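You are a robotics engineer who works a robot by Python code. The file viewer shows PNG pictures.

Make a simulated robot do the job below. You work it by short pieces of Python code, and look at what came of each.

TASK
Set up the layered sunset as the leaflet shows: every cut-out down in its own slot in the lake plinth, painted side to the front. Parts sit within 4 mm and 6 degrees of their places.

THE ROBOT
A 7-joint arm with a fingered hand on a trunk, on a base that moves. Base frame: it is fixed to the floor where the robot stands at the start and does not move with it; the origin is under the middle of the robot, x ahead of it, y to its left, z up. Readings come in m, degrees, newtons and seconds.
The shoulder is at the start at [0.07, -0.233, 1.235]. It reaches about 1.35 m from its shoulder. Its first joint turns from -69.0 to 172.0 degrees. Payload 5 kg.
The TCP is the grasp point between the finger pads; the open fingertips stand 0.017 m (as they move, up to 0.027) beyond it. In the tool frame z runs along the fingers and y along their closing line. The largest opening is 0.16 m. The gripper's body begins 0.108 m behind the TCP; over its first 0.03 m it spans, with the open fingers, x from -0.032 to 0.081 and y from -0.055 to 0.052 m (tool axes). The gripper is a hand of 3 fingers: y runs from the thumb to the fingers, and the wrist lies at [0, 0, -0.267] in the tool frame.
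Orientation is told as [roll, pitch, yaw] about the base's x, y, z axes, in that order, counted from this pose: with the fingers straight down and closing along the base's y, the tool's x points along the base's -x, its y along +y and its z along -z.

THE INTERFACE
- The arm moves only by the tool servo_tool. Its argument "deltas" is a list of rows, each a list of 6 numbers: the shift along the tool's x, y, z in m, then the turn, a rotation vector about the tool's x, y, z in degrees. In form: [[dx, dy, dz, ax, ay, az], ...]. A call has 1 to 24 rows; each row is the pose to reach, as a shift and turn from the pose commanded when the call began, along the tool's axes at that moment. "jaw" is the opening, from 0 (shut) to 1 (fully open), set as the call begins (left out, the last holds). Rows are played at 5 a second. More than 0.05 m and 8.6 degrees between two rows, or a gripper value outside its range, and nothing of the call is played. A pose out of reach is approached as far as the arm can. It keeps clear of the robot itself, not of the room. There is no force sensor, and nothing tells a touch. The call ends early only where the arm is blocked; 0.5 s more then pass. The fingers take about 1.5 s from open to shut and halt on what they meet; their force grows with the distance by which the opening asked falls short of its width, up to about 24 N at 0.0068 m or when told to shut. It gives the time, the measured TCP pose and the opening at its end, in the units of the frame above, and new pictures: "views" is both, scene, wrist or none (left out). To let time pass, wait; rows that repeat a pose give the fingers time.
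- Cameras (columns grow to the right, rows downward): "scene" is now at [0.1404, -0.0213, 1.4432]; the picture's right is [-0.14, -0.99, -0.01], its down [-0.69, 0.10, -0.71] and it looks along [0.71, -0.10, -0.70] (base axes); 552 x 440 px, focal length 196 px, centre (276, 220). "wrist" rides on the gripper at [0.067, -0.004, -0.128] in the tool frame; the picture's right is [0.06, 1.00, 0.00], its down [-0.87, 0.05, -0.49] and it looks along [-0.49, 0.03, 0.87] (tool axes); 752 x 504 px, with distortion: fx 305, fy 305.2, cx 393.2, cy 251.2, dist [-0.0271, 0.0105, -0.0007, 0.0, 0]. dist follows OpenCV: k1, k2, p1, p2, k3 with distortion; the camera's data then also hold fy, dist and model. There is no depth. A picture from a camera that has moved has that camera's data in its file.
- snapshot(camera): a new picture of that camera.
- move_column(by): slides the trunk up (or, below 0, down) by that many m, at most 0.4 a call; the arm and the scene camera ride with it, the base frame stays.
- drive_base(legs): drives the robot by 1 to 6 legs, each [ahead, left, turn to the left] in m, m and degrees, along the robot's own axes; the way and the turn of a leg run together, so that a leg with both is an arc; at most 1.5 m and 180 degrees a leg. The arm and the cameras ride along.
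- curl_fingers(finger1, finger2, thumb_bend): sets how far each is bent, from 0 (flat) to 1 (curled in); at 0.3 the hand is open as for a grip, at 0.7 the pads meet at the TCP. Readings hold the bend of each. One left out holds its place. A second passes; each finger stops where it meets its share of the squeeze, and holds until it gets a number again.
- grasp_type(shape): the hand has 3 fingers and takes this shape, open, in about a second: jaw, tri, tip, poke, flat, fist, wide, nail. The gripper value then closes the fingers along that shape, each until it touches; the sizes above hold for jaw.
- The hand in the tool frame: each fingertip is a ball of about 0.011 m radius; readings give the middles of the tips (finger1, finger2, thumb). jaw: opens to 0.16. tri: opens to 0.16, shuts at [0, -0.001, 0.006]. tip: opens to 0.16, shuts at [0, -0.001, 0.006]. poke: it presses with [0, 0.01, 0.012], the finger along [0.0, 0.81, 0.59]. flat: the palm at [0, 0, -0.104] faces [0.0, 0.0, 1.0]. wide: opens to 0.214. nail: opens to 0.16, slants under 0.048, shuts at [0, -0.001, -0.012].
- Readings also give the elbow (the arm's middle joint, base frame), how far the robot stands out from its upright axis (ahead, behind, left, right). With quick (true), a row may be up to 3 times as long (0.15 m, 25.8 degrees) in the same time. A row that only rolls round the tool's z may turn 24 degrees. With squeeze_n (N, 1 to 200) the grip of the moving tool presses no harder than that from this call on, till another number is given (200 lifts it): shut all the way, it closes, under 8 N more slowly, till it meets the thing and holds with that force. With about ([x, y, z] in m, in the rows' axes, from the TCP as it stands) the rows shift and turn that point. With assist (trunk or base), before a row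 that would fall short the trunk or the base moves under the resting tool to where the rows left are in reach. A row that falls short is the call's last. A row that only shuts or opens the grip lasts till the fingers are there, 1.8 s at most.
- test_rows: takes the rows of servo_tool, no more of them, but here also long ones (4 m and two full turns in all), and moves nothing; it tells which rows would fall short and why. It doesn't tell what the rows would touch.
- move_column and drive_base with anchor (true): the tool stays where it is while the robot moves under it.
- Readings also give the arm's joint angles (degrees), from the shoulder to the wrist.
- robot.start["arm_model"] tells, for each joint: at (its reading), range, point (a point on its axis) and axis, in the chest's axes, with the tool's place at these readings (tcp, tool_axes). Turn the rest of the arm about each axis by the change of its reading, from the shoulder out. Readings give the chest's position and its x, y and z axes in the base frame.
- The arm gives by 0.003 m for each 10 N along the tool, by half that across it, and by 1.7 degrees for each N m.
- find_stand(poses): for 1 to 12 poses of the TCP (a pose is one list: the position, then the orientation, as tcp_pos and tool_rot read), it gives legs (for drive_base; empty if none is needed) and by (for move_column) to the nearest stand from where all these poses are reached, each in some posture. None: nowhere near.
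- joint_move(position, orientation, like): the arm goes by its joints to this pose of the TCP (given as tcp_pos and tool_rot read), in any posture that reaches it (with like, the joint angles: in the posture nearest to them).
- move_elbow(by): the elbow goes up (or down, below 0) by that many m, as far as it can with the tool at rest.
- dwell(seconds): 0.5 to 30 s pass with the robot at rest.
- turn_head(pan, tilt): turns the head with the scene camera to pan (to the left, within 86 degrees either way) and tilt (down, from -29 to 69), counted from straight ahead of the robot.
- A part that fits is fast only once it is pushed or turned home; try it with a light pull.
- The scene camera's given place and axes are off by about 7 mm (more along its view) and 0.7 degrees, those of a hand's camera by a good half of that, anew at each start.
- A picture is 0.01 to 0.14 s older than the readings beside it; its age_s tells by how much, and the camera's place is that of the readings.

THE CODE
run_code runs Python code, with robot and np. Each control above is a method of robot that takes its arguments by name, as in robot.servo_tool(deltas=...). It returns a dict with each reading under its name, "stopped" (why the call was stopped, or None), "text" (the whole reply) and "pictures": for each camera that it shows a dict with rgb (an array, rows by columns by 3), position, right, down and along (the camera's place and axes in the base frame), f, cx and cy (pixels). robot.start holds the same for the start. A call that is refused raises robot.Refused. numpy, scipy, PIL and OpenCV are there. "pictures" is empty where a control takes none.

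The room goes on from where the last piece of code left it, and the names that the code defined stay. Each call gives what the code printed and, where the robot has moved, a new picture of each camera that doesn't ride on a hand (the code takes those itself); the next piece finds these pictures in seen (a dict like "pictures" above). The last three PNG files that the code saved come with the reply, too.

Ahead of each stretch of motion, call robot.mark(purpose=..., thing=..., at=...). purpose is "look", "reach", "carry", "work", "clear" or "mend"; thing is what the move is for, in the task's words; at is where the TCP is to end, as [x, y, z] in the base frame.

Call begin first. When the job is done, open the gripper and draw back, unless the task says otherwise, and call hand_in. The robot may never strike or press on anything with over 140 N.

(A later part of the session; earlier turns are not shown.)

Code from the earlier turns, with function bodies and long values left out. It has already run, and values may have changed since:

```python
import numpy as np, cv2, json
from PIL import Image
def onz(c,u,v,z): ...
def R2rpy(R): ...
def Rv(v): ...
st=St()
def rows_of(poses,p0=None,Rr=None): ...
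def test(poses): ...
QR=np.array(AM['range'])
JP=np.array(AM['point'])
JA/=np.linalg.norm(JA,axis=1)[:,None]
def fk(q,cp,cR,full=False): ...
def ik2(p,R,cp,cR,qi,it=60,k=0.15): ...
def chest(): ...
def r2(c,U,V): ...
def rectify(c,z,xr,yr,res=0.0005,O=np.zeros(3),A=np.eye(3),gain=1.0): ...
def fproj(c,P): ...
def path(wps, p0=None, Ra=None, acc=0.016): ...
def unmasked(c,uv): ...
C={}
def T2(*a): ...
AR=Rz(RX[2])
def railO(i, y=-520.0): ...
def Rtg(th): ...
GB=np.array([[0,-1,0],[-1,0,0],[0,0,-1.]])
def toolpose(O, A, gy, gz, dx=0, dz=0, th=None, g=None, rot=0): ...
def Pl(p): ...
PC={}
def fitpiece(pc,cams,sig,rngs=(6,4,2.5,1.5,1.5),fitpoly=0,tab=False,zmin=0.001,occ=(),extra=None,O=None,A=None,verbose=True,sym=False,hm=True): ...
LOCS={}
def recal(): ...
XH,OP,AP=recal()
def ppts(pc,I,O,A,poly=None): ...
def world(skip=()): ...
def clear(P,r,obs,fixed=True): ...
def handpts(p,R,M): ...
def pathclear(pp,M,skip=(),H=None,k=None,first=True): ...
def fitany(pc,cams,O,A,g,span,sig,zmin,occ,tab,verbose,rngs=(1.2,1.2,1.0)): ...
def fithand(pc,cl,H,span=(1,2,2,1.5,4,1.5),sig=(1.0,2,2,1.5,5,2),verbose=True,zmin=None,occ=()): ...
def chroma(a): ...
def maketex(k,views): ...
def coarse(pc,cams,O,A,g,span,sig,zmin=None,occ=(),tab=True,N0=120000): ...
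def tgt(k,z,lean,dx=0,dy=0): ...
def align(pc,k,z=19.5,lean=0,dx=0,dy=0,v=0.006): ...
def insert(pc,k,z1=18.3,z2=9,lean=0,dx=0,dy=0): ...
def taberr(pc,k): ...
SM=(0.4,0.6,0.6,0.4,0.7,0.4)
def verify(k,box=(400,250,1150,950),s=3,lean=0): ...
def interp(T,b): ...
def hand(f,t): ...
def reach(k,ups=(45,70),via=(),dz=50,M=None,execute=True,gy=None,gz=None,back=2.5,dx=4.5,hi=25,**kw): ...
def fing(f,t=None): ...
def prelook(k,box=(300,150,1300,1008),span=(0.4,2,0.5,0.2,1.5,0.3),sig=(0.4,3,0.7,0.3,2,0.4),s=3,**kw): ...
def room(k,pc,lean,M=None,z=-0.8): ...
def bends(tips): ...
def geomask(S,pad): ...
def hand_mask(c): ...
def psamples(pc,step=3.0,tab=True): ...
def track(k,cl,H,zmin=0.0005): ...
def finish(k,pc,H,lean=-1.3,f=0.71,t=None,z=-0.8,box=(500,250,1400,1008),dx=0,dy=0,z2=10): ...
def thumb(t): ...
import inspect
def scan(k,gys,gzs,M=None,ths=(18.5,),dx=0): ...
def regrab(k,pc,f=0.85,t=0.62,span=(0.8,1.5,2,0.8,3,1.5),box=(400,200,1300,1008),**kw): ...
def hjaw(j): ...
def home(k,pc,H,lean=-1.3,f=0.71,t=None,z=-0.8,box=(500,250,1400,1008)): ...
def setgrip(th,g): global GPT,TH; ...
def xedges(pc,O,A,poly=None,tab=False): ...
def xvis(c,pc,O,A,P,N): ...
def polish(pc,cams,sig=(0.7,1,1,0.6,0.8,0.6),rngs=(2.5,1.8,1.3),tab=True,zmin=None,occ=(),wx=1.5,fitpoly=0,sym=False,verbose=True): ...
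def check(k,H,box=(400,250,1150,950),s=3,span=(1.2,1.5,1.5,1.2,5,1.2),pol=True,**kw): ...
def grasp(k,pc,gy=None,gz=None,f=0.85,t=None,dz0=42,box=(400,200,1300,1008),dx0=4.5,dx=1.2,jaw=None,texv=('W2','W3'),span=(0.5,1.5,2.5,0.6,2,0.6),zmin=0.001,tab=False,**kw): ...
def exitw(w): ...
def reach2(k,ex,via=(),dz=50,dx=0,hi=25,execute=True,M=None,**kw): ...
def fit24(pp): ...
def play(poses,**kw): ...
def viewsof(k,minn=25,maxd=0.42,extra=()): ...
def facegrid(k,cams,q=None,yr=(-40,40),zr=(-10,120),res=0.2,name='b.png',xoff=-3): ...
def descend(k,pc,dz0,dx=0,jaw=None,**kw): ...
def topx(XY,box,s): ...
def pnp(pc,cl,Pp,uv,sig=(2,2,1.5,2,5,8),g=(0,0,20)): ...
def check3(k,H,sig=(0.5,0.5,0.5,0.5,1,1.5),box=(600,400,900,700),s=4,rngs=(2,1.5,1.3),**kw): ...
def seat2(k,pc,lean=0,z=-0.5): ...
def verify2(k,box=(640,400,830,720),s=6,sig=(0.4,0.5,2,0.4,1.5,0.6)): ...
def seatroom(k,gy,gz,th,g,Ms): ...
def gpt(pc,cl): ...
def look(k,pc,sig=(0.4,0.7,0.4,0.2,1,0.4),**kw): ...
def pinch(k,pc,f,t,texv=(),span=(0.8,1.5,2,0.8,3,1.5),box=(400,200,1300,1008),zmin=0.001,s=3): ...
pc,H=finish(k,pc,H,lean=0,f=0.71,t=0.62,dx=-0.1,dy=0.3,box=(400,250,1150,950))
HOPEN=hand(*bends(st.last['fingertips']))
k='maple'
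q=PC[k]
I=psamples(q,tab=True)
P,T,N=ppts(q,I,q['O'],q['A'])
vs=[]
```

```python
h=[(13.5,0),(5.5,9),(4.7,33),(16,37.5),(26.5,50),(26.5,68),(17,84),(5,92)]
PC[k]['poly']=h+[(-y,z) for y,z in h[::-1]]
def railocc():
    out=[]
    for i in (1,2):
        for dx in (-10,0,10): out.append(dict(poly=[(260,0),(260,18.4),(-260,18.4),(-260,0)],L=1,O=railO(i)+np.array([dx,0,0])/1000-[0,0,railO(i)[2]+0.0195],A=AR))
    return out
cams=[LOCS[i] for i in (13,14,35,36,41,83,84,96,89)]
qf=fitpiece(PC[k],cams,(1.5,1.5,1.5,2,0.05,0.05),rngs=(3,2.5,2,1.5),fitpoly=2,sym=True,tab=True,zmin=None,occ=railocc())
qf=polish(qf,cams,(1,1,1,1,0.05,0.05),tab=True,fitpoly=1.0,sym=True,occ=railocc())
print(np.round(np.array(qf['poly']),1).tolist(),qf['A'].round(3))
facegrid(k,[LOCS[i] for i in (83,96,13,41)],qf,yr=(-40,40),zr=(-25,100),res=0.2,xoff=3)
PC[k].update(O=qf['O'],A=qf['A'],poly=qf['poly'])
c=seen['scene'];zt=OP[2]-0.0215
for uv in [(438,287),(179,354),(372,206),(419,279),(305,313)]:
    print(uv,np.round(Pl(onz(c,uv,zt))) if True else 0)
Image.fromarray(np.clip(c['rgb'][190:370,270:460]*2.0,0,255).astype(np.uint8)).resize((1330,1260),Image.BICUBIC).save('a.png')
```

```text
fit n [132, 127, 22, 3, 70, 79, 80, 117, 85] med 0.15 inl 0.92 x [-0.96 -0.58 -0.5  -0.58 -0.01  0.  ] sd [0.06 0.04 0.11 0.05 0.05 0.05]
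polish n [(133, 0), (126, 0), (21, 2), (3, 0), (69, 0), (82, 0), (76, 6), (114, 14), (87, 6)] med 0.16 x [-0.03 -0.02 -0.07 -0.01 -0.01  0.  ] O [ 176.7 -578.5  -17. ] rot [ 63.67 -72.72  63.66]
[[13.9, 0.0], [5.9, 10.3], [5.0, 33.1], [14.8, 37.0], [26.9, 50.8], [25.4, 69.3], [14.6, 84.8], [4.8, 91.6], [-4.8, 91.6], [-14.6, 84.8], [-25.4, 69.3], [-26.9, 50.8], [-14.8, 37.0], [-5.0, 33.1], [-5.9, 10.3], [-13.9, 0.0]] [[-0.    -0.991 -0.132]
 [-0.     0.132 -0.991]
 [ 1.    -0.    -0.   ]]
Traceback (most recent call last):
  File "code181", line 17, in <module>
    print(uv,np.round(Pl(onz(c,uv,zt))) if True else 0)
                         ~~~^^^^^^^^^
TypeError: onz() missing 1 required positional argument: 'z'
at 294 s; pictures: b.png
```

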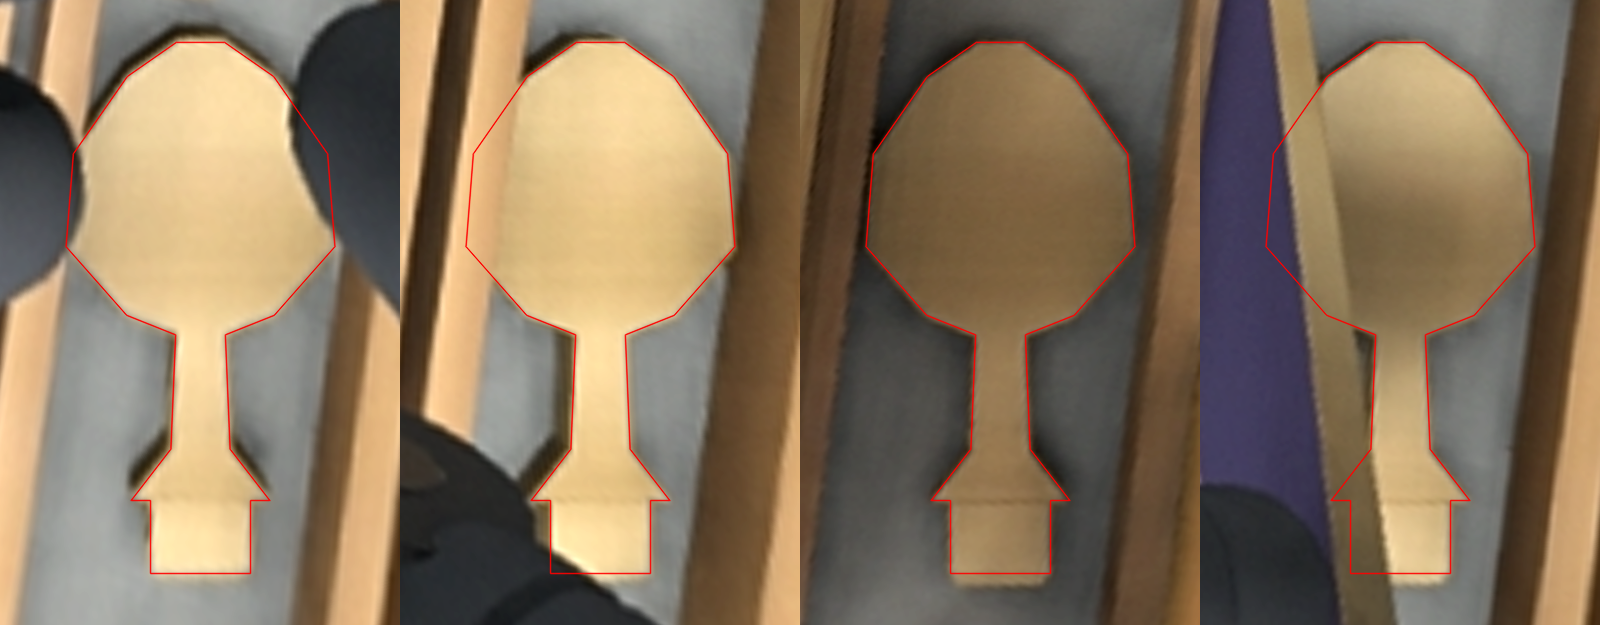

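```python
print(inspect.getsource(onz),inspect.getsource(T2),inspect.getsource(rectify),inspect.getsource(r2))
c=seen['scene'];zt=OP[2]-0.023
for uv in [(438,287),(179,354),(372,206),(419,279),(305,313),(216,323)]:
    print(uv,np.round(Pl(onz(c,*uv,zt))))
Image.fromarray(np.clip(c['rgb'][190:370,270:460]*2.0,0,255).astype(np.uint8)).resize((1330,1260),Image.BICUBIC).save('a.png')
print(robot.start.keys());print({k_:st.last[k_] for k_ in st.last if k_ not in ('pictures','text')})
```

```text
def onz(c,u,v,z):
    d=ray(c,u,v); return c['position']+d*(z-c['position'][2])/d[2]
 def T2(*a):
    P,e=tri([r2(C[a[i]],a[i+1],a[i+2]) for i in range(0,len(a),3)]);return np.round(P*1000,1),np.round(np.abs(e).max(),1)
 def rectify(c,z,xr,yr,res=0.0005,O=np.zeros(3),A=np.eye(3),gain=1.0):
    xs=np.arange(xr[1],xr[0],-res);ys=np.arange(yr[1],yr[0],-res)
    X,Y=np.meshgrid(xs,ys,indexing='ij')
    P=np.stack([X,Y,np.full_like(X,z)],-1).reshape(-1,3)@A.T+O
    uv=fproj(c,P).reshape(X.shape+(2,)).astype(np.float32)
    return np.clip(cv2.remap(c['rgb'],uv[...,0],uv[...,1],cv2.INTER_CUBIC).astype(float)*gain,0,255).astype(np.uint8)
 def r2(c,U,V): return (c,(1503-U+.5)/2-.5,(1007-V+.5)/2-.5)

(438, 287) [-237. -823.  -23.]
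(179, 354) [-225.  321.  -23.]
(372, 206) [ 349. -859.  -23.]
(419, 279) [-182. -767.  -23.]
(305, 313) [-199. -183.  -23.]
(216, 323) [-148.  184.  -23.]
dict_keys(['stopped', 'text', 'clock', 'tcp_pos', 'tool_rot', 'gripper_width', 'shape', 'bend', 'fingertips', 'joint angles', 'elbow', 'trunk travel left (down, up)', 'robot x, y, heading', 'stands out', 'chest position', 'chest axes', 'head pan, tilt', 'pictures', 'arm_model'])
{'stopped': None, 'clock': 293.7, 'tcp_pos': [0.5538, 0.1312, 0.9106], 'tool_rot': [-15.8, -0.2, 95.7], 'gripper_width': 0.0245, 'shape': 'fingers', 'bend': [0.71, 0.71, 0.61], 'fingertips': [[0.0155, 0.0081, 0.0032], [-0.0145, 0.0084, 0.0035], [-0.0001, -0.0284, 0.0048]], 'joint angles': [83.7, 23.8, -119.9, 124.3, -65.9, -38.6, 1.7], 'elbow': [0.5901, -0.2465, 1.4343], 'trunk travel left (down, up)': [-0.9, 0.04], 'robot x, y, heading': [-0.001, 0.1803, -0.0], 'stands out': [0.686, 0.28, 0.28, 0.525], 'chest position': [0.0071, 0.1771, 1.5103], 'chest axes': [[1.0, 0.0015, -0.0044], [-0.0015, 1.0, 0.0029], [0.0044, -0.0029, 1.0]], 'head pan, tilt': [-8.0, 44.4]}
at 294 s; pictures: a.png
```

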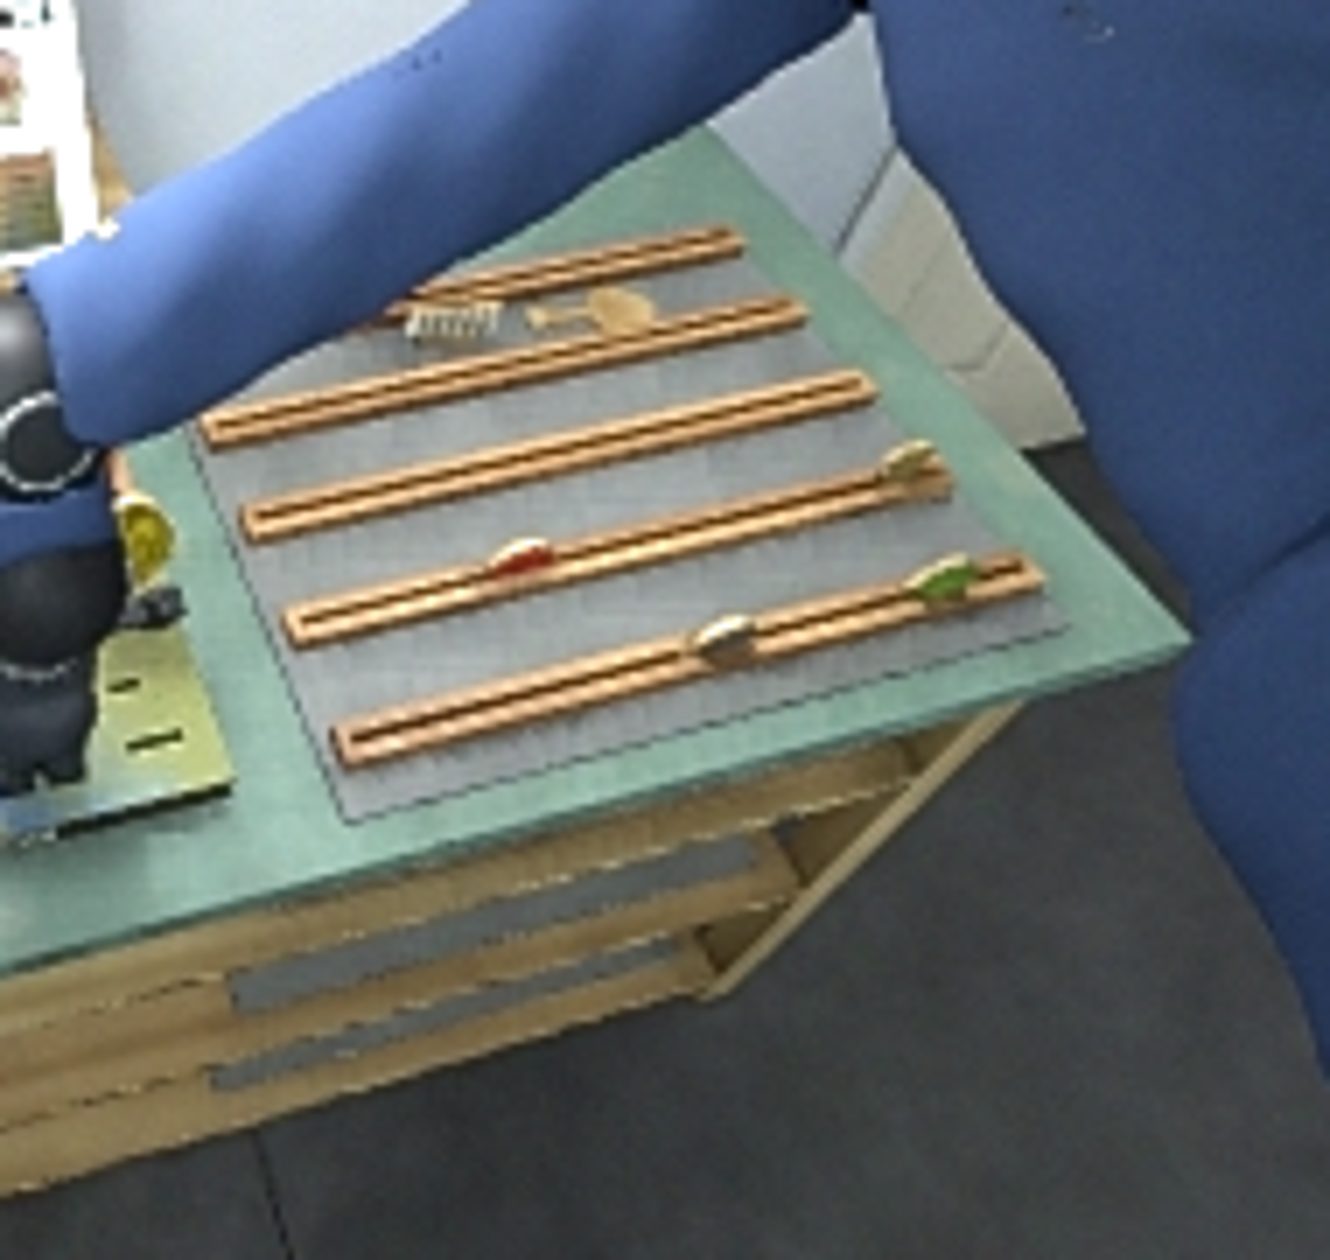

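```python
def topview(c,z=-22.5,xr=(-300,360),yr=(-950,-150),res=1.0):
    im=rectify(c,z/1000,np.array(xr)/1000,np.array(yr)/1000,res/1000,gain=1.2).copy()
    for x in range(int(np.ceil(xr[0]/50))*50,xr[1]+1,50):
        for y in range(int(np.ceil(yr[0]/50))*50,yr[1]+1,50):
            u,v=int((yr[1]-y)/res),int((xr[1]-x)/res);cv2.circle(im,(u,v),2,(255,0,0),-1)
            if x%100==0 and y%100==0: cv2.putText(im,'%d,%d'%(x,y),(u+3,v-3),0,0.35,(255,255,0),1)
    return im
Image.fromarray(np.concatenate([np.concatenate([topview(C['W1']),topview(C['W0'])],1),np.concatenate([topview(C['W2']),topview(LOCS[21])],1)],0)).save('a.png')
```

```text
at 294 s; pictures: a.png
```

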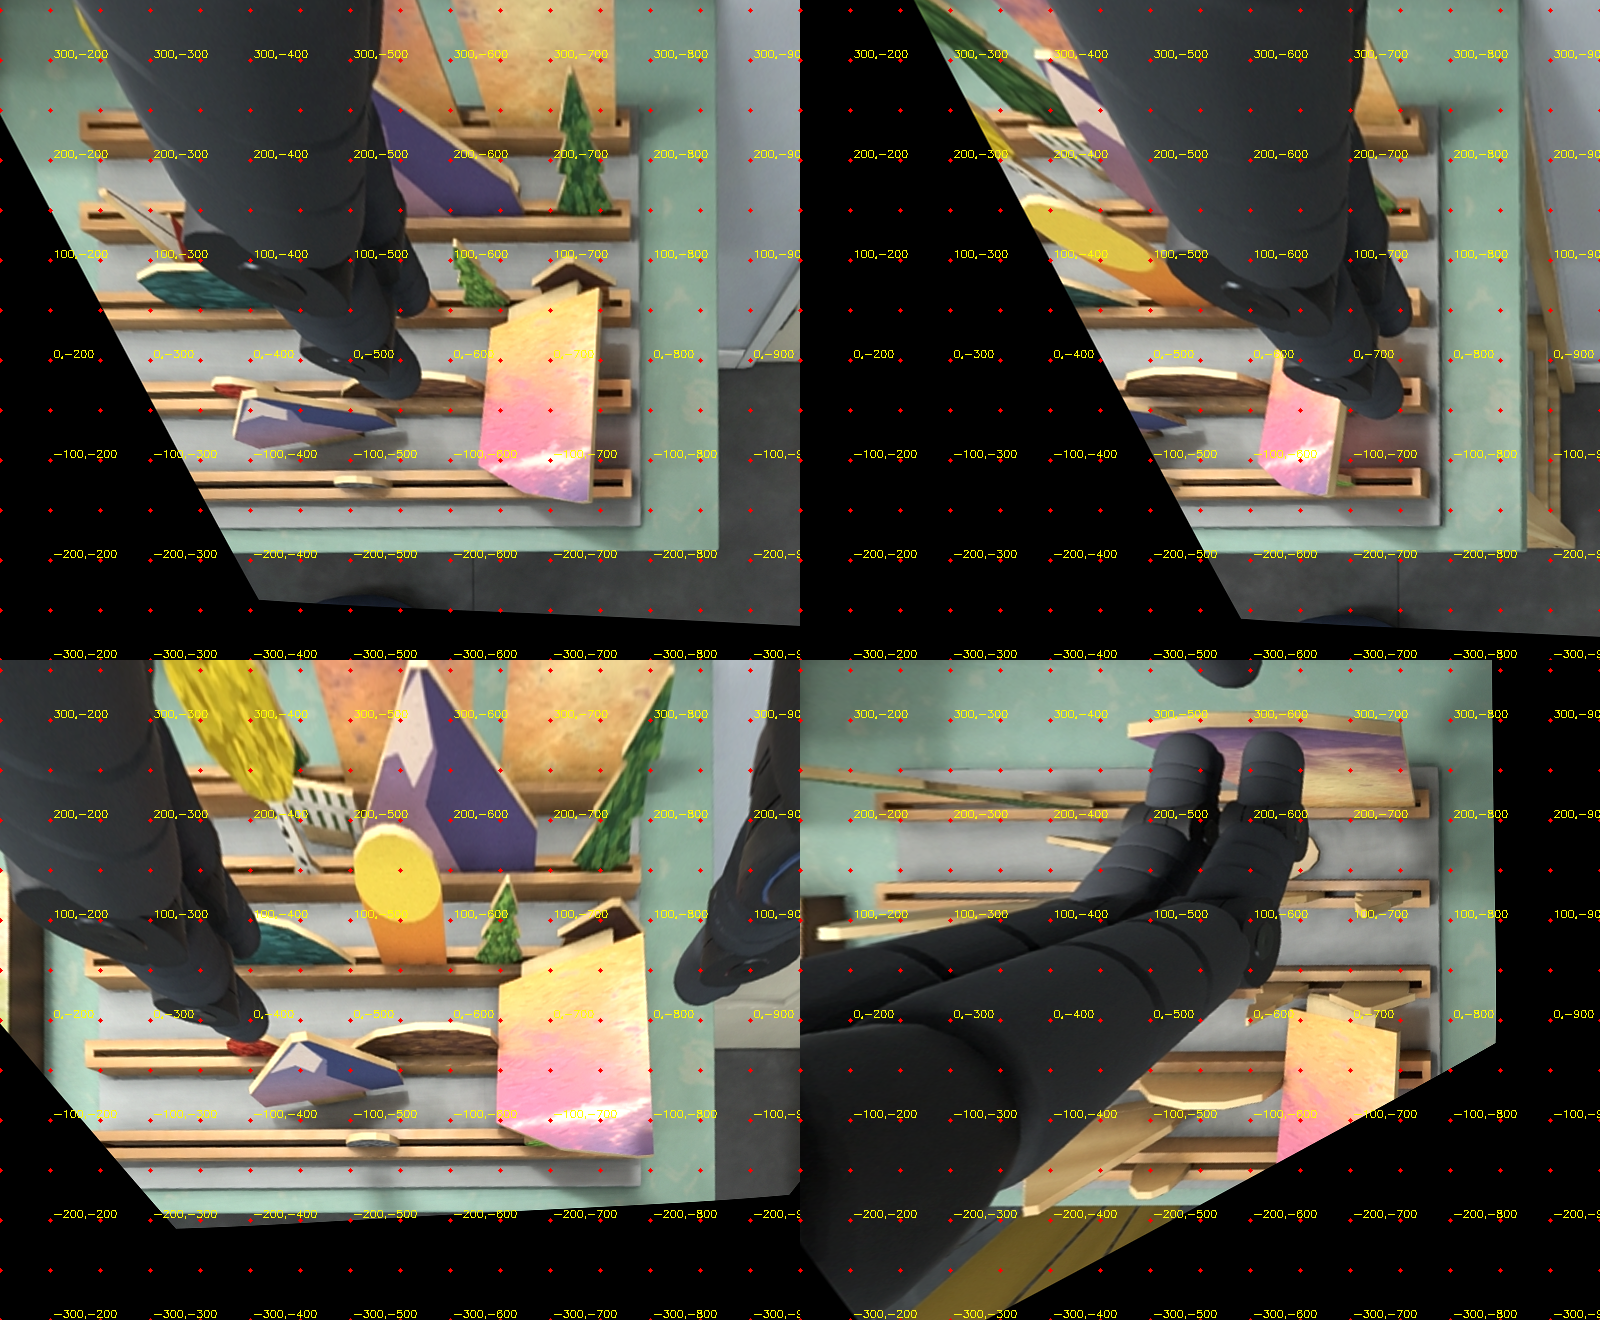

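```python
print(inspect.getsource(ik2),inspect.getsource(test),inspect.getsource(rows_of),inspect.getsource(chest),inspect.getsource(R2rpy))
AE=Rv([0,-90,0]);OE=np.array([-190+56,-829,-19.5])/1000
for th in (10,14,20):
  for yaw in (0,-20,20):
    A_=Rv([0,0,yaw])@AE;O_=np.array([-190,-829,-19.5])/1000-A_[:,2]*0.056
    p,R=toolpose(O_,A_,0,73,th=th,g=np.array([0,-5.5,2.3])/1000)
    r=robot.find_stand(poses=[[float(v) for v in list(p)+list(R2rpy(R))]]);print(th,yaw,np.round(p,3),np.round(R2rpy(R),1),r['text'][:200])
```

```text
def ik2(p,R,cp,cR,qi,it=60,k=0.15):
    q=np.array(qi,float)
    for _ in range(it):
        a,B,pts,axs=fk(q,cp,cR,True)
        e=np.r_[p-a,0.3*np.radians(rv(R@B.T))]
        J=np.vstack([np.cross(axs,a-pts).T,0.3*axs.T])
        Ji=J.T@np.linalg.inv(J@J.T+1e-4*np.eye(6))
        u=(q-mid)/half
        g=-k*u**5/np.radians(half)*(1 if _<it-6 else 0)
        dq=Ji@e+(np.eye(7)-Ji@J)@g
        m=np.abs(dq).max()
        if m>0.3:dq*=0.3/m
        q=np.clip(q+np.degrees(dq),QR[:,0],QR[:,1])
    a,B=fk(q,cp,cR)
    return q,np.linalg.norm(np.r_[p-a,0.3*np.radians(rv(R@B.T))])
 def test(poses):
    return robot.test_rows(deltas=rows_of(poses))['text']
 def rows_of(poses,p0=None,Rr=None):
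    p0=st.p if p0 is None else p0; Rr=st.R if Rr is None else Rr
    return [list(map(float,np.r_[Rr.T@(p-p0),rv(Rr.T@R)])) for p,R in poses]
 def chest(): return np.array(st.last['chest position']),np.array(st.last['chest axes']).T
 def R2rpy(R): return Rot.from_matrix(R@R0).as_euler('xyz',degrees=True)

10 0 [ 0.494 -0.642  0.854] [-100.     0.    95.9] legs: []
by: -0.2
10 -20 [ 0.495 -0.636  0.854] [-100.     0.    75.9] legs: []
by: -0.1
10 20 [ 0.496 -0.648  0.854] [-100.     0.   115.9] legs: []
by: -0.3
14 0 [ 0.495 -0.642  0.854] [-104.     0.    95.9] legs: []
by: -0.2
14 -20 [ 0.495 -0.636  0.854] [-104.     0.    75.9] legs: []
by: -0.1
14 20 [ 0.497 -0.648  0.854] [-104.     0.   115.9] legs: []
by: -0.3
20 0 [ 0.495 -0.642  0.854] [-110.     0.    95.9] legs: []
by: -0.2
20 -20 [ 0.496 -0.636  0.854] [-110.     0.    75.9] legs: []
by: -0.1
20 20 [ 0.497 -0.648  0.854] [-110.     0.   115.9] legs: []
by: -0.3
at 294 s; pictures: scene
```

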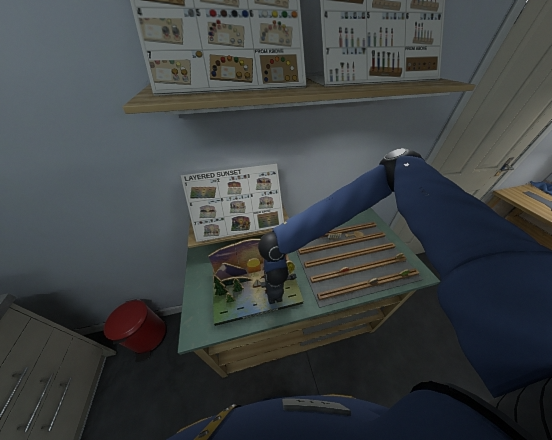

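```python
def simq(pp,q,dz=0,k=0.03):
    cp,cR=chest();cp=cp+[0,0,dz];out=[]
    for p,R in pp:
        q,e=ik2(p,R,cp,cR,q,it=10,k=k);pts=fk(q,cp,cR,True)[2];out.append((q.copy(),e,pts))
    return out
def Rtool(hd,tilt=0):  # heading relative to the working one (deg), tilt toward the fingers' side
    return AP@Rv([0,0,hd])@GB@Rtg(tilt).T
def WP(x,y,z,hd=0,tilt=0,bl=0.05,v=0.042): return (OP+AP@np.array([x,y,z])/1000,Rtool(hd,tilt),bl,v)
s1=path([WP(-62,-66,120,0,14),WP(-60,-200,200,25,8),WP(170,-620,120,85,0),WP(170,-620,-4,85,0,0)])
s2=path([WP(170,-620,50,85,0),WP(-100,-829,50,0,0),WP(-168,-829,-5,0,0,0)],p0=s1[-1][0],Ra=s1[-1][1])
def s3f(hd): return path([WP(-168,-829,50,0,10),WP(-270,-829,60,hd/2,55),WP(-290,-829,-22,hd,104),WP(-210,-829,-22,hd,104,0)],p0=s2[-1][0],Ra=s2[-1][1])
def s4f(s3): return path([WP(-225,-829,30,0,95),WP(-200,-700,150,0,50),WP(-130,-300,130,0,20),WP(-60,-140,75,0,20,0)],p0=s3[-1][0],Ra=s3[-1][1])
qn=np.array(st.last['joint angles'])
for dz in (0,-0.15,-0.25,-0.35):
  for hd in (0,-20):
    s3=s3f(hd);q_=ik2(st.p,st.R,chest()[0]+[0,0,dz],chest()[1],qn,it=40,k=0.03)[0];print('dz',dz,'hd',hd,np.round(q_))
    for s_ in (s1,s2,s3,s4f(s3)):
        o=simq(s_,q_,dz);q_=o[-1][0];mg=min((np.minimum(a[0]-QR[:,0],QR[:,1]-a[0])).min() for a in o)
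        print('   ',len(s_),np.round(q_).astype(int),'err',round(max(a[1] for a in o),3),'margin',round(mg),'elbow',np.round(o[-1][2][3],2),'wrist',np.round(o[-1][2][4],2),'maxstep',round(max(np.abs(o[i+1][0]-o[i][0]).max() for i in range(len(o)-1))))
```

```text
dz 0 hd 0 [  84.   25. -120.  124.  -65.  -38.    0.]
    22 [  88   45 -128   65  -53   14 -156] err 0.0 margin 12 elbow [ 0.49 -0.42  1.47] wrist [ 0.84 -0.37  1.23] maxstep 12
    16 [  82   82 -117   83  -54    3  -93] err 0.0 margin 16 elbow [ 0.19 -0.6   1.48] wrist [ 0.53 -0.63  1.23] maxstep 6
    17 [-11  50 -39  43  82  39 -76] err 0.09 margin 0 elbow [ 0.03 -0.46  1.14] wrist [ 0.16 -0.62  0.76] maxstep 35
    23 [-66 147  38 133 -44 -40  -1] err 0.182 margin 0 elbow [ 0.53 -0.33  1.68] wrist [ 0.54 -0.02  1.39] maxstep 13
dz 0 hd -20 [  84.   25. -120.  124.  -65.  -38.    0.]
    22 [  88   45 -128   65  -53   14 -156] err 0.0 margin 12 elbow [ 0.49 -0.42  1.47] wrist [ 0.84 -0.37  1.23] maxstep 12
    16 [  82   82 -117   83  -54    3  -93] err 0.0 margin 16 elbow [ 0.19 -0.6   1.48] wrist [ 0.53 -0.63  1.23] maxstep 6
    18 [-14  55 -48  60  82   9 -94] err 0.088 margin 0 elbow [ 0.02 -0.49  1.17] wrist [ 0.16 -0.54  0.77] maxstep 27
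    25 [-66 147  38 133 -44 -40  -1] err 0.182 margin 0 elbow [ 0.53 -0.33  1.68] wrist [ 0.54 -0.02  1.39] maxstep 13
dz -0.15 hd 0 [  99.   24. -117.  134.  -70.  -25.   11.]
    22 [ 102   49 -131   74  -61   16 -154] err 0.0 margin 7 elbow [ 0.46 -0.45  1.42] wrist [ 0.84 -0.37  1.23] maxstep 13
    16 [ 108   88 -124   90  -73    1  -94] err 0.0 margin 8 elbow [ 0.13 -0.61  1.36] wrist [ 0.53 -0.64  1.24] maxstep 6
    17 [ 146  146 -145   83  -10   49 -138] err 0.012 margin 0 elbow [-0.16 -0.38  0.97] wrist [ 0.16 -0.63  0.83] maxstep 8
    23 [  97   37 -109  139  -77  -28    5] err 0.054 margin 0 elbow [ 0.55 -0.35  1.41] wrist [0.49 0.05 1.3 ] maxstep 12
dz -0.15 hd -20 [  99.   24. -117.  134.  -70.  -25.   11.]
    22 [ 102   49 -131   74  -61   16 -154] err 0.0 margin 7 elbow [ 0.46 -0.45  1.42] wrist [ 0.84 -0.37  1.23] maxstep 13
    16 [ 108   88 -124   90  -73    1  -94] err 0.0 margin 8 elbow [ 0.13 -0.61  1.36] wrist [ 0.53 -0.64  1.24] maxstep 6
    18 [ 143  147 -147   94   14   30 -135] err 0.092 margin 0 elbow [-0.17 -0.37  0.98] wrist [ 0.18 -0.57  0.86] maxstep 10
    25 [  94   37 -105  139  -81  -28    5] err 0.065 margin 0 elbow [ 0.54 -0.36  1.38] wrist [0.49 0.05 1.3 ] maxstep 11
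dz -0.25 hd 0 [ 109.   26. -112.  139.  -72.  -14.   15.]
    22 [ 112   49 -134   77  -66   20 -154] err 0.0 margin 5 elbow [ 0.45 -0.45  1.38] wrist [ 0.83 -0.37  1.23] maxstep 13
    16 [ 130   90 -133   92  -84    0  -95] err 0.023 margin 0 elbow [ 0.11 -0.61  1.26] wrist [ 0.53 -0.64  1.24] maxstep 6
    17 [ 142  146 -137   94  -12   42 -134] err 0.037 margin 0 elbow [-0.18 -0.38  0.89] wrist [ 0.15 -0.63  0.82] maxstep 9
    23 [ 107   38 -104  142  -80  -15    8] err 0.072 margin 0 elbow [ 0.52 -0.36  1.39] wrist [0.47 0.05 1.3 ] maxstep 10
dz -0.25 hd -20 [ 109.   26. -112.  139.  -72.  -14.   15.]
    22 [ 112   49 -134   77  -66   20 -154] err 0.0 margin 5 elbow [ 0.45 -0.45  1.38] wrist [ 0.83 -0.37  1.23] maxstep 13
    16 [ 130   90 -133   92  -84    0  -95] err 0.023 margin 0 elbow [ 0.11 -0.61  1.26] wrist [ 0.53 -0.64  1.24] maxstep 6
    18 [ 136  147 -147  103   17   21 -130] err 0.035 margin 0 elbow [-0.22 -0.38  0.91] wrist [ 0.16 -0.53  0.8 ] maxstep 15
    25 [ 107   38 -104  142  -80  -15    8] err 0.081 margin 0 elbow [ 0.52 -0.36  1.39] wrist [0.47 0.05 1.3 ] maxstep 15
dz -0.35 hd 0 [ 119.   28. -107.  140.  -73.   -1.   15.]
    22 [ 121   48 -139   77  -70   25 -155] err 0.0 margin 3 elbow [ 0.43 -0.44  1.34] wrist [ 0.83 -0.36  1.23] maxstep 13
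    16 [ 157   90 -147   91  -84    1  -95] err 0.133 margin 0 elbow [ 0.11 -0.61  1.17] wrist [ 0.53 -0.64  1.25] maxstep 6
    17 [ 139  146 -129  102  -15   35 -128] err 0.156 margin 0 elbow [-0.2  -0.39  0.81] wrist [ 0.15 -0.63  0.81] maxstep 20
    23 [ 121   38 -104  143  -77   -1    8] err 0.09 margin 0 elbow [ 0.48 -0.37  1.39] wrist [0.45 0.05 1.29] maxstep 16
dz -0.35 hd -20 [ 119.   28. -107.  140.  -73.   -1.   15.]
    22 [ 121   48 -139   77  -70   25 -155] err 0.0 margin 3 elbow [ 0.43 -0.44  1.34] wrist [ 0.83 -0.36  1.23] maxstep 13
    16 [ 157   90 -147   91  -84    1  -95] err 0.133 margin 0 elbow [ 0.11 -0.61  1.17] wrist [ 0.53 -0.64  1.25] maxstep 6
    18 [ 131  144 -140  112   16   13 -126] err 0.157 margin 0 elbow [-0.24 -0.4   0.86] wrist [ 0.16 -0.54  0.78] maxstep 20
    25 [ 121   38 -104  143  -77   -1    8] err 0.115 margin 0 elbow [ 0.48 -0.37  1.39] wrist [0.45 0.05 1.29] maxstep 25
at 294 s; pictures: none, as the robot has not moved
```

```python
def allsol(p,R,dz=0,n=60,seed=0):
    cp,cR=chest();cp=cp+[0,0,dz];rs=np.random.RandomState(seed);out=[]
    for _ in range(n):
        q,e=ik2(p,R,cp,cR,rs.uniform(QR[:,0],QR[:,1]),it=40,k=0.05)
        if e<1e-3 and not any(np.abs(q-o).max()<15 for o in out): out.append(q)
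    return sorted(out,key=lambda q:-np.minimum(q-QR[:,0],QR[:,1]-q).min()),cp,cR
print(np.round(JP,3),np.round(JA,2))
for dz in (0,-0.1,-0.2,-0.3):
  for hd in (0,-20):
    w=WP(-210,-829,-22,hd,104);S,cp,cR=allsol(w[0],w[1],dz,n=40);print('dz',dz,'hd',hd)
    for q_ in S[:5]: print('    ',np.round(q_).astype(int),'margin',round(np.minimum(q_-QR[:,0],QR[:,1]-q_).min()),'elbow',np.round(fk(q_,cp,cR,True)[2][3],2))
```

```text
[[ 0.067 -0.138  0.002]
 [ 0.067 -0.226  0.002]
 [ 0.078 -0.37   0.088]
 [ 0.141 -0.707  0.284]
 [ 0.564 -0.704  0.238]
 [ 0.573 -0.75   0.156]
 [ 0.573 -0.751  0.101]] [[ 0.   -1.    0.01]
 [-0.99  0.    0.13]
 [ 0.07 -0.86  0.51]
 [ 0.09  0.51  0.85]
 [ 0.15 -0.85  0.5 ]
 [ 0.98  0.17  0.  ]
 [ 0.   -0.01 -1.  ]]
dz 0 hd 0
     [ -24   41    2   59   37   59 -111] margin 42 elbow [-0.06 -0.42  1.11]
     [ -25   38   12   62   19   62 -125] margin 41 elbow [-0.08 -0.4   1.1 ]
     [ -25   35   22   62   -5   62 -143] margin 29 elbow [-0.08 -0.38  1.09]
     [-21  45  -9  54  55  55 -97] margin 29 elbow [-0.04 -0.44  1.12]
     [-13  49 -35  44  79  42 -78] margin 5 elbow [ 0.02 -0.46  1.13]
dz 0 hd -20
     [ -27   29   18   73   22   43 -134] margin 38 elbow [-0.12 -0.33  1.06]
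     [ -28   35    6   71   39   39 -122] margin 38 elbow [-0.11 -0.38  1.09]
     [ -26   42   -9   68   56   32 -110] margin 28 elbow [-0.08 -0.42  1.12]
     [ -24   21   33   74   -4   45 -151] margin 21 elbow [-0.11 -0.27  1.03]
     [  3   9  85  62 -75  17 161] margin 9 elbow [ 0.11 -0.18  0.96]
dz -0.1 hd 0
     [ -35   40   20   77   16   53 -124] margin 31 elbow [-0.14 -0.42  1.05]
     [ -36   46    9   75   36   50 -111] margin 30 elbow [-0.12 -0.46  1.08]
     [-34  53  -5  72  56  44 -98] margin 28 elbow [-0.09 -0.5   1.11]
     [ -28   30   39   76  -25   52 -151] margin 21 elbow [-0.12 -0.35  0.98]
     [-29  60 -22  68  71  35 -89] margin 13 elbow [-0.04 -0.53  1.14]
dz -0.1 hd -20
     [ -33   27   28   87   12   34 -138] margin 33 elbow [-0.17 -0.32  0.98]
     [ -37   38   13   86   36   30 -124] margin 29 elbow [-0.16 -0.4   1.04]
     [ -37   50   -4   83   57   22 -112] margin 27 elbow [-0.12 -0.48  1.1 ]
     [ -29   21   37   88   -4   35 -147] margin 25 elbow [-0.15 -0.27  0.95]
     [ -24   65  -41   78   82    4 -101] margin 2 elbow [-0.   -0.55  1.17]
dz -0.2 hd 0
     [ -34   31   43   88  -19   45 -140] margin 32 elbow [-0.16 -0.36  0.91]
     [ -43   41   29   89   13   45 -122] margin 23 elbow [-0.18 -0.43  0.99]
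     [ -26   26   52   87  -40   41 -153] margin 19 elbow [-0.12 -0.32  0.86]
     [ -47   48   20   88   31   43 -112] margin 19 elbow [-0.17 -0.48  1.04]
     [-49  60   5  85  56  35 -98] margin 17 elbow [-0.11 -0.54  1.1 ]
dz -0.2 hd -20
     [ -35   25   38   99    2   26 -140] margin 31 elbow [-0.19 -0.31  0.89]
     [ -42   34   27   98   22   25 -129] margin 24 elbow [-0.2  -0.38  0.95]
     [ -50   56    5   95   57   14 -113] margin 16 elbow [-0.14 -0.52  1.08]
     [   1    5   82   94  -66   10 -171] margin 1 elbow [ 0.09 -0.13  0.76]
dz -0.3 hd 0
     [ -36   31   51   98  -22   38 -135] margin 30 elbow [-0.18 -0.36  0.82]
     [ -23   24   62   96  -48   32 -147] margin 25 elbow [-0.1  -0.31  0.75]
     [ -48   41   39   98    8   39 -120] margin 18 elbow [-0.21 -0.44  0.92]
     [  -9   20   73   93  -70   23 -156] margin 14 elbow [ 0.   -0.27  0.7 ]
     [ -64   58   25   96   47   32 -102] margin 2 elbow [-0.16 -0.54  1.06]
dz -0.3 hd -20
     [ -35   24   47  108   -6   18 -138] margin 31 elbow [-0.2  -0.3   0.79]
     [ -46   35   36  108   17   17 -128] margin 20 elbow [-0.23 -0.39  0.88]
     [   5    6   85  104  -69    3 -162] margin 10 elbow [ 0.13 -0.15  0.66]
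     [ -61   54   23  106   49   11 -115] margin 5 elbow [-0.19 -0.51  1.03]
at 294 s; pictures: none, as the robot has not moved
```

```python
seq=[WP(-62,-66,120,0,14),WP(-60,-200,200,25,8),WP(170,-620,120,85,0),WP(170,-620,-4,85,0),WP(170,-620,50,85,0),WP(-100,-829,50,0,0),WP(-168,-829,-5,0,0),
 WP(-168,-829,50,0,10),WP(-240,-829,70,0,40),WP(-280,-829,40,0,70),WP(-290,-829,-22,0,104),WP(-210,-829,-22,0,104),
 WP(-225,-829,30,0,95),WP(-200,-700,150,0,50),WP(-130,-300,130,0,20),WP(-60,-140,75,0,20)]
print(test([(w[0],w[1]) for w in seq]))
print(test([(w[0],w[1]) for w in seq[:12]]))
```

```text
would fall short: row 16 (row 16: joint 1, 2 at its end (1 is at the shoulder); short by 0.138 m and 0.0 degrees; another posture of the arm reaches the last pose; with assist the robot looks for a place from which the rows are in reach)
fingertips at the last pose, as now bent (base frame): [[0.566, 0.045, 0.946], [0.563, 0.075, 0.946], [0.599, 0.063, 0.958]]
every row is in reach
fingertips at the last pose, as now bent (base frame): [[0.5, -0.655, 0.849], [0.496, -0.625, 0.849], [0.49, -0.641, 0.885]]
at 294 s; pictures: scene
```

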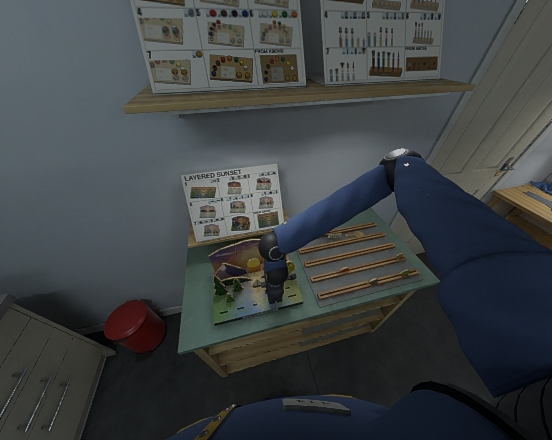

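```python
base=[seq[i] for i in (1,2,5,6,7,8,9,10,11)]
end=[WP(-130,-300,130,0,20),WP(-60,-140,75,0,20)]
routes={'retrace':[WP(-225,-829,30,0,95),WP(-240,-829,70,0,40),WP(-168,-829,80,0,10),WP(-100,-700,120,0,10)],
 'high level':[WP(-225,-829,30,0,100),WP(-150,-700,200,0,100),WP(-80,-450,250,0,90),WP(-80,-350,200,0,50)],
 'level in':[WP(-225,-829,30,0,100),WP(-100,-600,130,0,100),WP(-50,-400,150,0,70)],
 'far':[WP(-225,-829,30,0,100),WP(-60,-800,130,0,70),WP(60,-650,130,0,30),WP(0,-450,130,0,20)],
 'low in':[WP(-225,-829,30,0,100),WP(-200,-600,100,0,70),WP(-150,-450,100,0,40)]}
for n_,rt in routes.items():
    print(n_,test([(w[0],w[1]) for w in base+rt+end]).split('\n')[0][:230])
```

```text
retrace would fall short: row 15 (row 15: joint 1, 2 at its end (1 is at the shoulder); short by 0.135 m and 0.0 degrees; another posture of the arm reaches the last pose; with assist the robot looks for a place from which the rows are in
high level every row is in reach
level in every row is in reach
far every row is in reach
low in every row is in reach
at 294 s; pictures: scene
```

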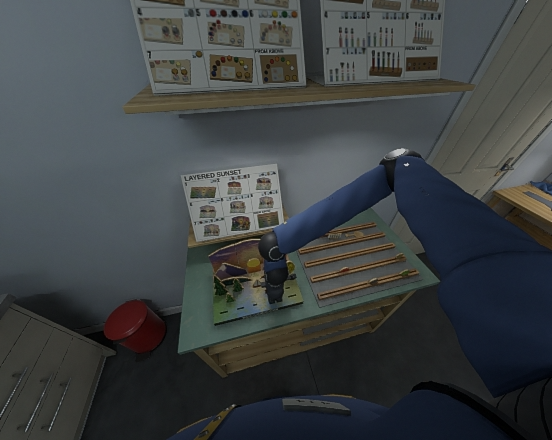

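```python
print(viewsof('fence'))
cf=[LOCS[i] for i in (55,56,67,68,72,77,78,83,102,36)]
qf=polish(PC['fence'],cf,(2,2,1,0.05,0.05,2),rngs=(3,2.5,1.5,1.3),tab=True,zmin=-0.016,fitpoly=1.5,sym=True,occ=[dict(PC['birch'])])
print(np.round(np.array(qf['poly']),1).tolist());FENCE=qf
facegrid('fence',[LOCS[i] for i in (55,56,102)],qf,yr=(-45,45),zr=(-22,36),res=0.15)
ims=[]
for i,z in ((13,-1.1),(84,-1.1),(13,-14),(83,-14)):
    im=rectify(LOCS[i],z/1000,np.array([105,235])/1000,np.array([-690,-510])/1000,0.0002,gain=1.5).copy()
    for x in (114.6,140.6,199.6,225.6): cv2.line(im,(0,int((235-x)/0.2)),(900,int((235-x)/0.2)),(255,0,0),1)
    ims.append(im)
Image.fromarray(np.concatenate([np.concatenate(ims[:2],1),np.concatenate(ims[2:],1)],0)).save('a.png')
print([railO(i,-680)*1000 for i in (1,2)])
```

```text
[(22, 52, [48, -288, 281]), (41, 70, [-65, -194, 246]), (42, 56, [-67, -195, 201]), (49, 70, [-271, -150, 232]), (50, 70, [-276, -148, 177]), (55, 54, [-181, -61, 192]), (56, 54, [-181, -60, 148]), (61, 46, [-233, -216, 184]), (62, 66, [-236, -215, 145]), (67, 70, [-104, -74, 283]), (68, 64, [-94, -70, 215]), (69, 68, [-94, -71, 215]), (70, 70, [-92, -71, 217]), (71, 70, [-92, -71, 217]), (72, 63, [-92, -71, 217]), (77, 46, [3, -29, 256]), (78, 38, [0, -32, 196]), (83, 70, [-18, -328, 256]), (84, 59, [-14, -333, 179]), (89, 70, [-38, 139, 218]), (90, 67, [-40, 135, 159]), (91, 68, [-40, 134, 159]), (96, 36, [-126, -254, 221]), (103, 70, [-112, -339, 210]), (104, 70, [-103, -341, 162]), (105, 70, [-104, -341, 162])]
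polish n [(47, 3), (63, 3), (79, 3), (76, 3), (79, 3), (68, 3), (60, 3), (111, 6), (0, 0), (13, 3)] med 0.15 x [ 0.19  0.69 -0.2   0.01 -0.01  0.6 ] O [ 172.3 -484.4   -3.2] rot [  0.01  -0.01 -10.4 ]
[[34.6, 0.0], [34.7, 28.2], [-34.7, 28.2], [-34.6, 0.0]]
[array([ 213.4406, -679.0843,   -1.0967]), array([ 128.5052, -679.5461,   -1.0967])]
at 294 s; pictures: b.png, a.png
```

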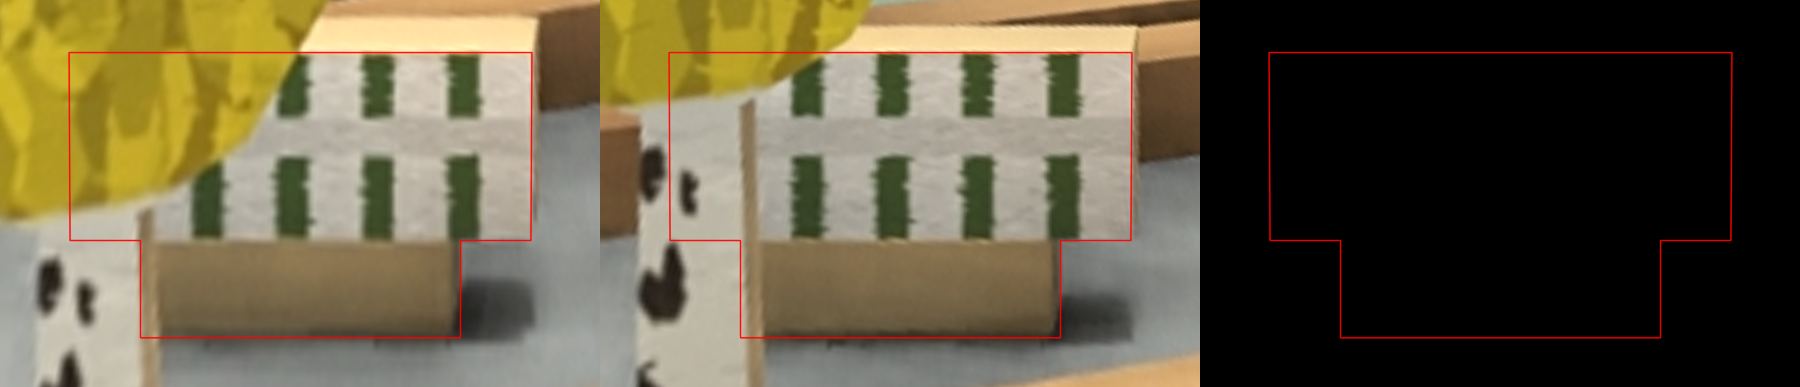

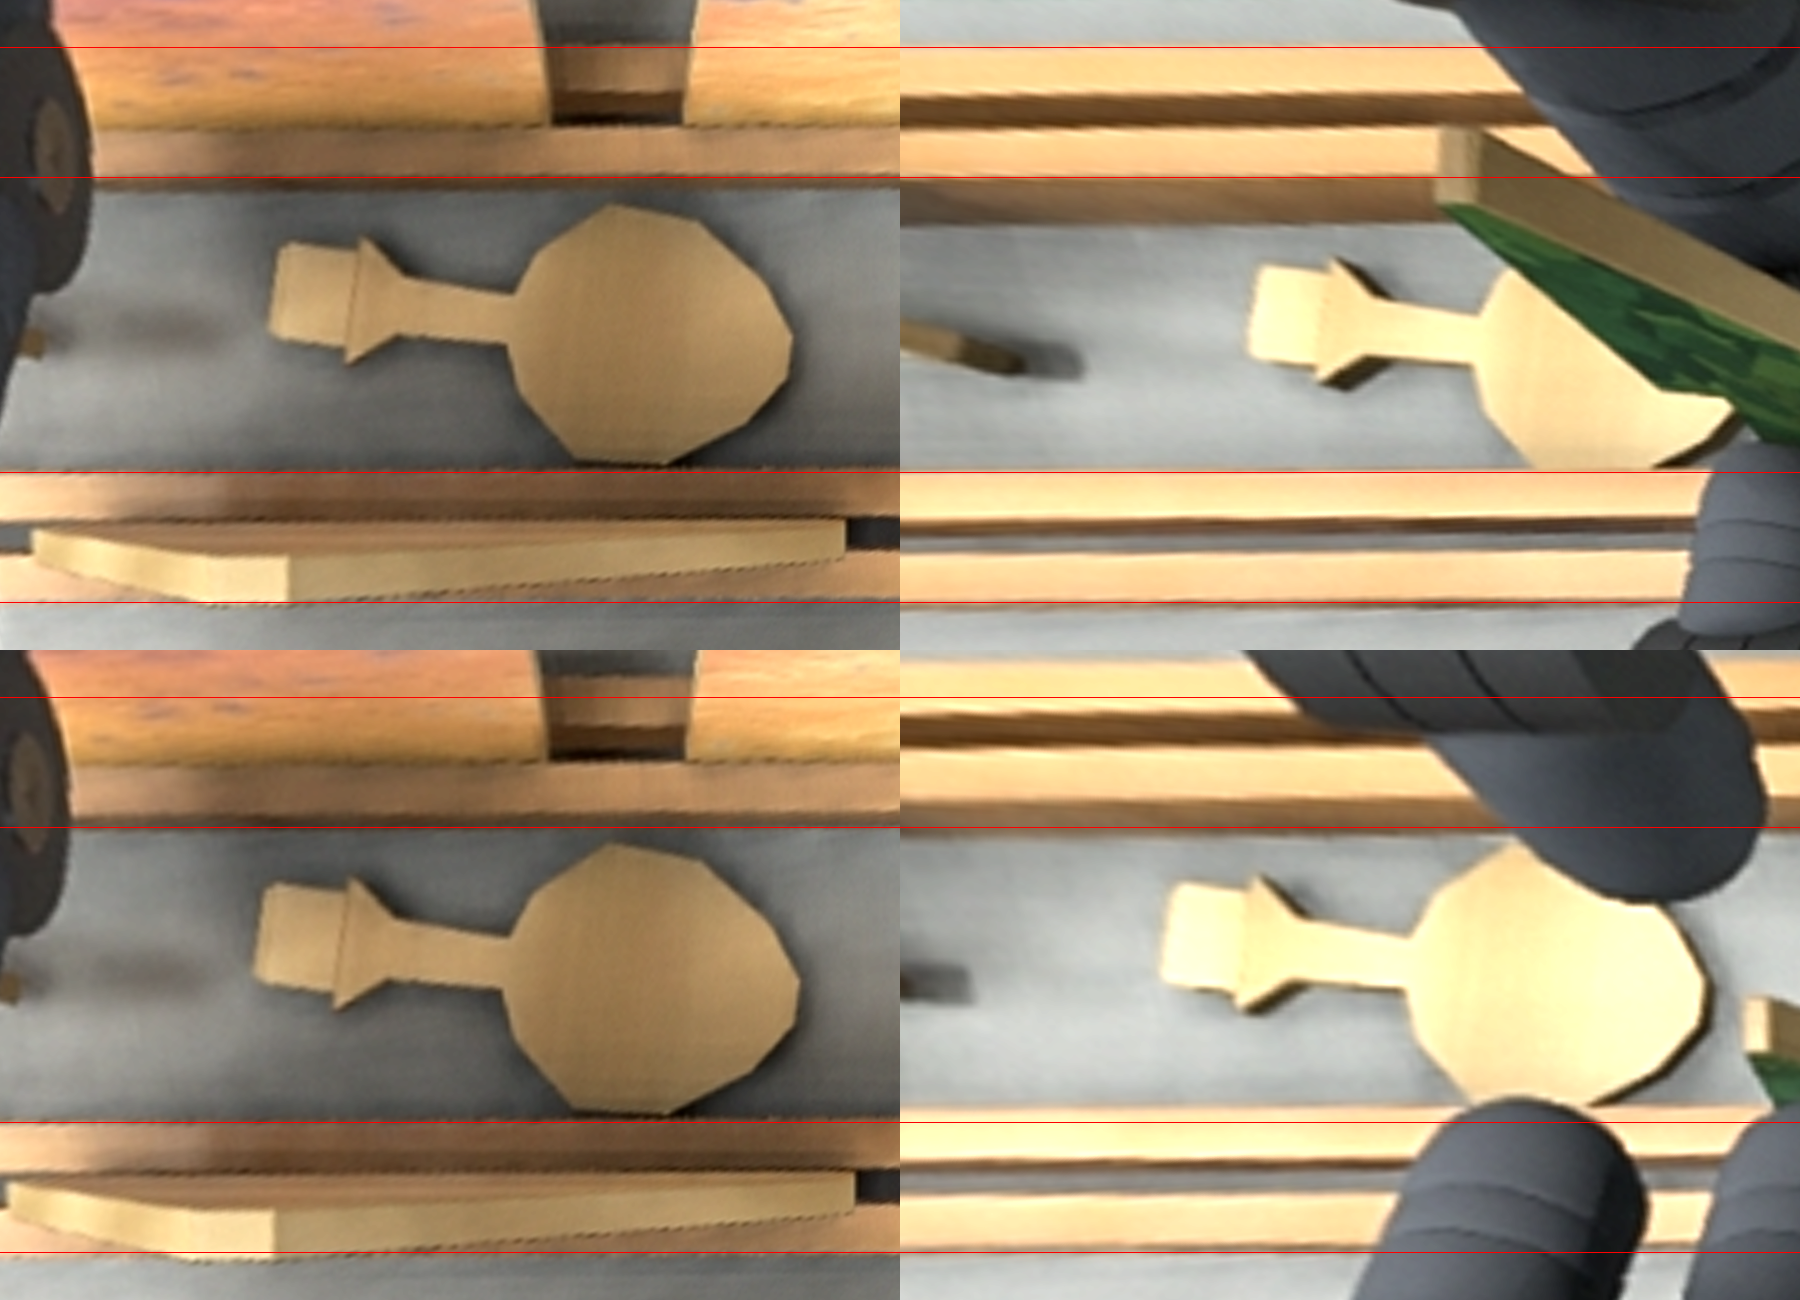

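```python
PC['fence'].update(O=FENCE['O'],A=FENCE['A'],poly=FENCE['poly'])
MX,MY,MH=174.2,-614.7,85.1
w=exitw([(0.5,0,8,0.004,0.008),(0,0,44,0.012,0.03),(-24,-14,72,0.04,0.042)])+[WP(-88,-200,118,6,12,0.08),WP(150,-580,115,78,1,0.05),WP(MX,MY,70,MH,0,0,0.025)]
pp=path(w);pathclear(pp,HOPEN);print(len(pp),test(pp[::-2][::-1])[:60])
HW=hjaw(0.706)
for z in (70,40,20,8,-3.3):
    a=WP(MX,MY,z,MH);P_,r_=handpts(a[0],a[1],HW);print(z,clear(P_,r_,world(('maple',)),False),clear(P_,r_,{'m':PC['maple']},False),clear(P_,r_,{}))
```

```text
hand  0:3cabin 1:3cabin 2:10cabin 4:17birch 5:16birch 6:23birch
20 every row is in reach
fingertips at the last pose, as now be
70 (np.float64(39.863885614785104), 'fence') (np.float64(68.91002875509902), 'm') (np.float64(55.88962162877192), 'rail2')
40 (np.float64(21.575450154168273), 'fence') (np.float64(39.65846148152212), 'm') (np.float64(26.904444629990913), 'rail2')
20 (np.float64(18.748227453351646), 'fence') (np.float64(20.950760230321208), 'm') (np.float64(9.335142805697991), 'rail2')
8 (np.float64(17.479739386477874), 'fence') (np.float64(10.880312336077544), 'm') (np.float64(2.69231357075234), 'rail2')
-3.3 (np.float64(17.011841401380188), 'fence') (np.float64(4.312509071078905), 'm') (np.float64(-0.15851030110933095), 'table')
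at 294 s; pictures: scene
```

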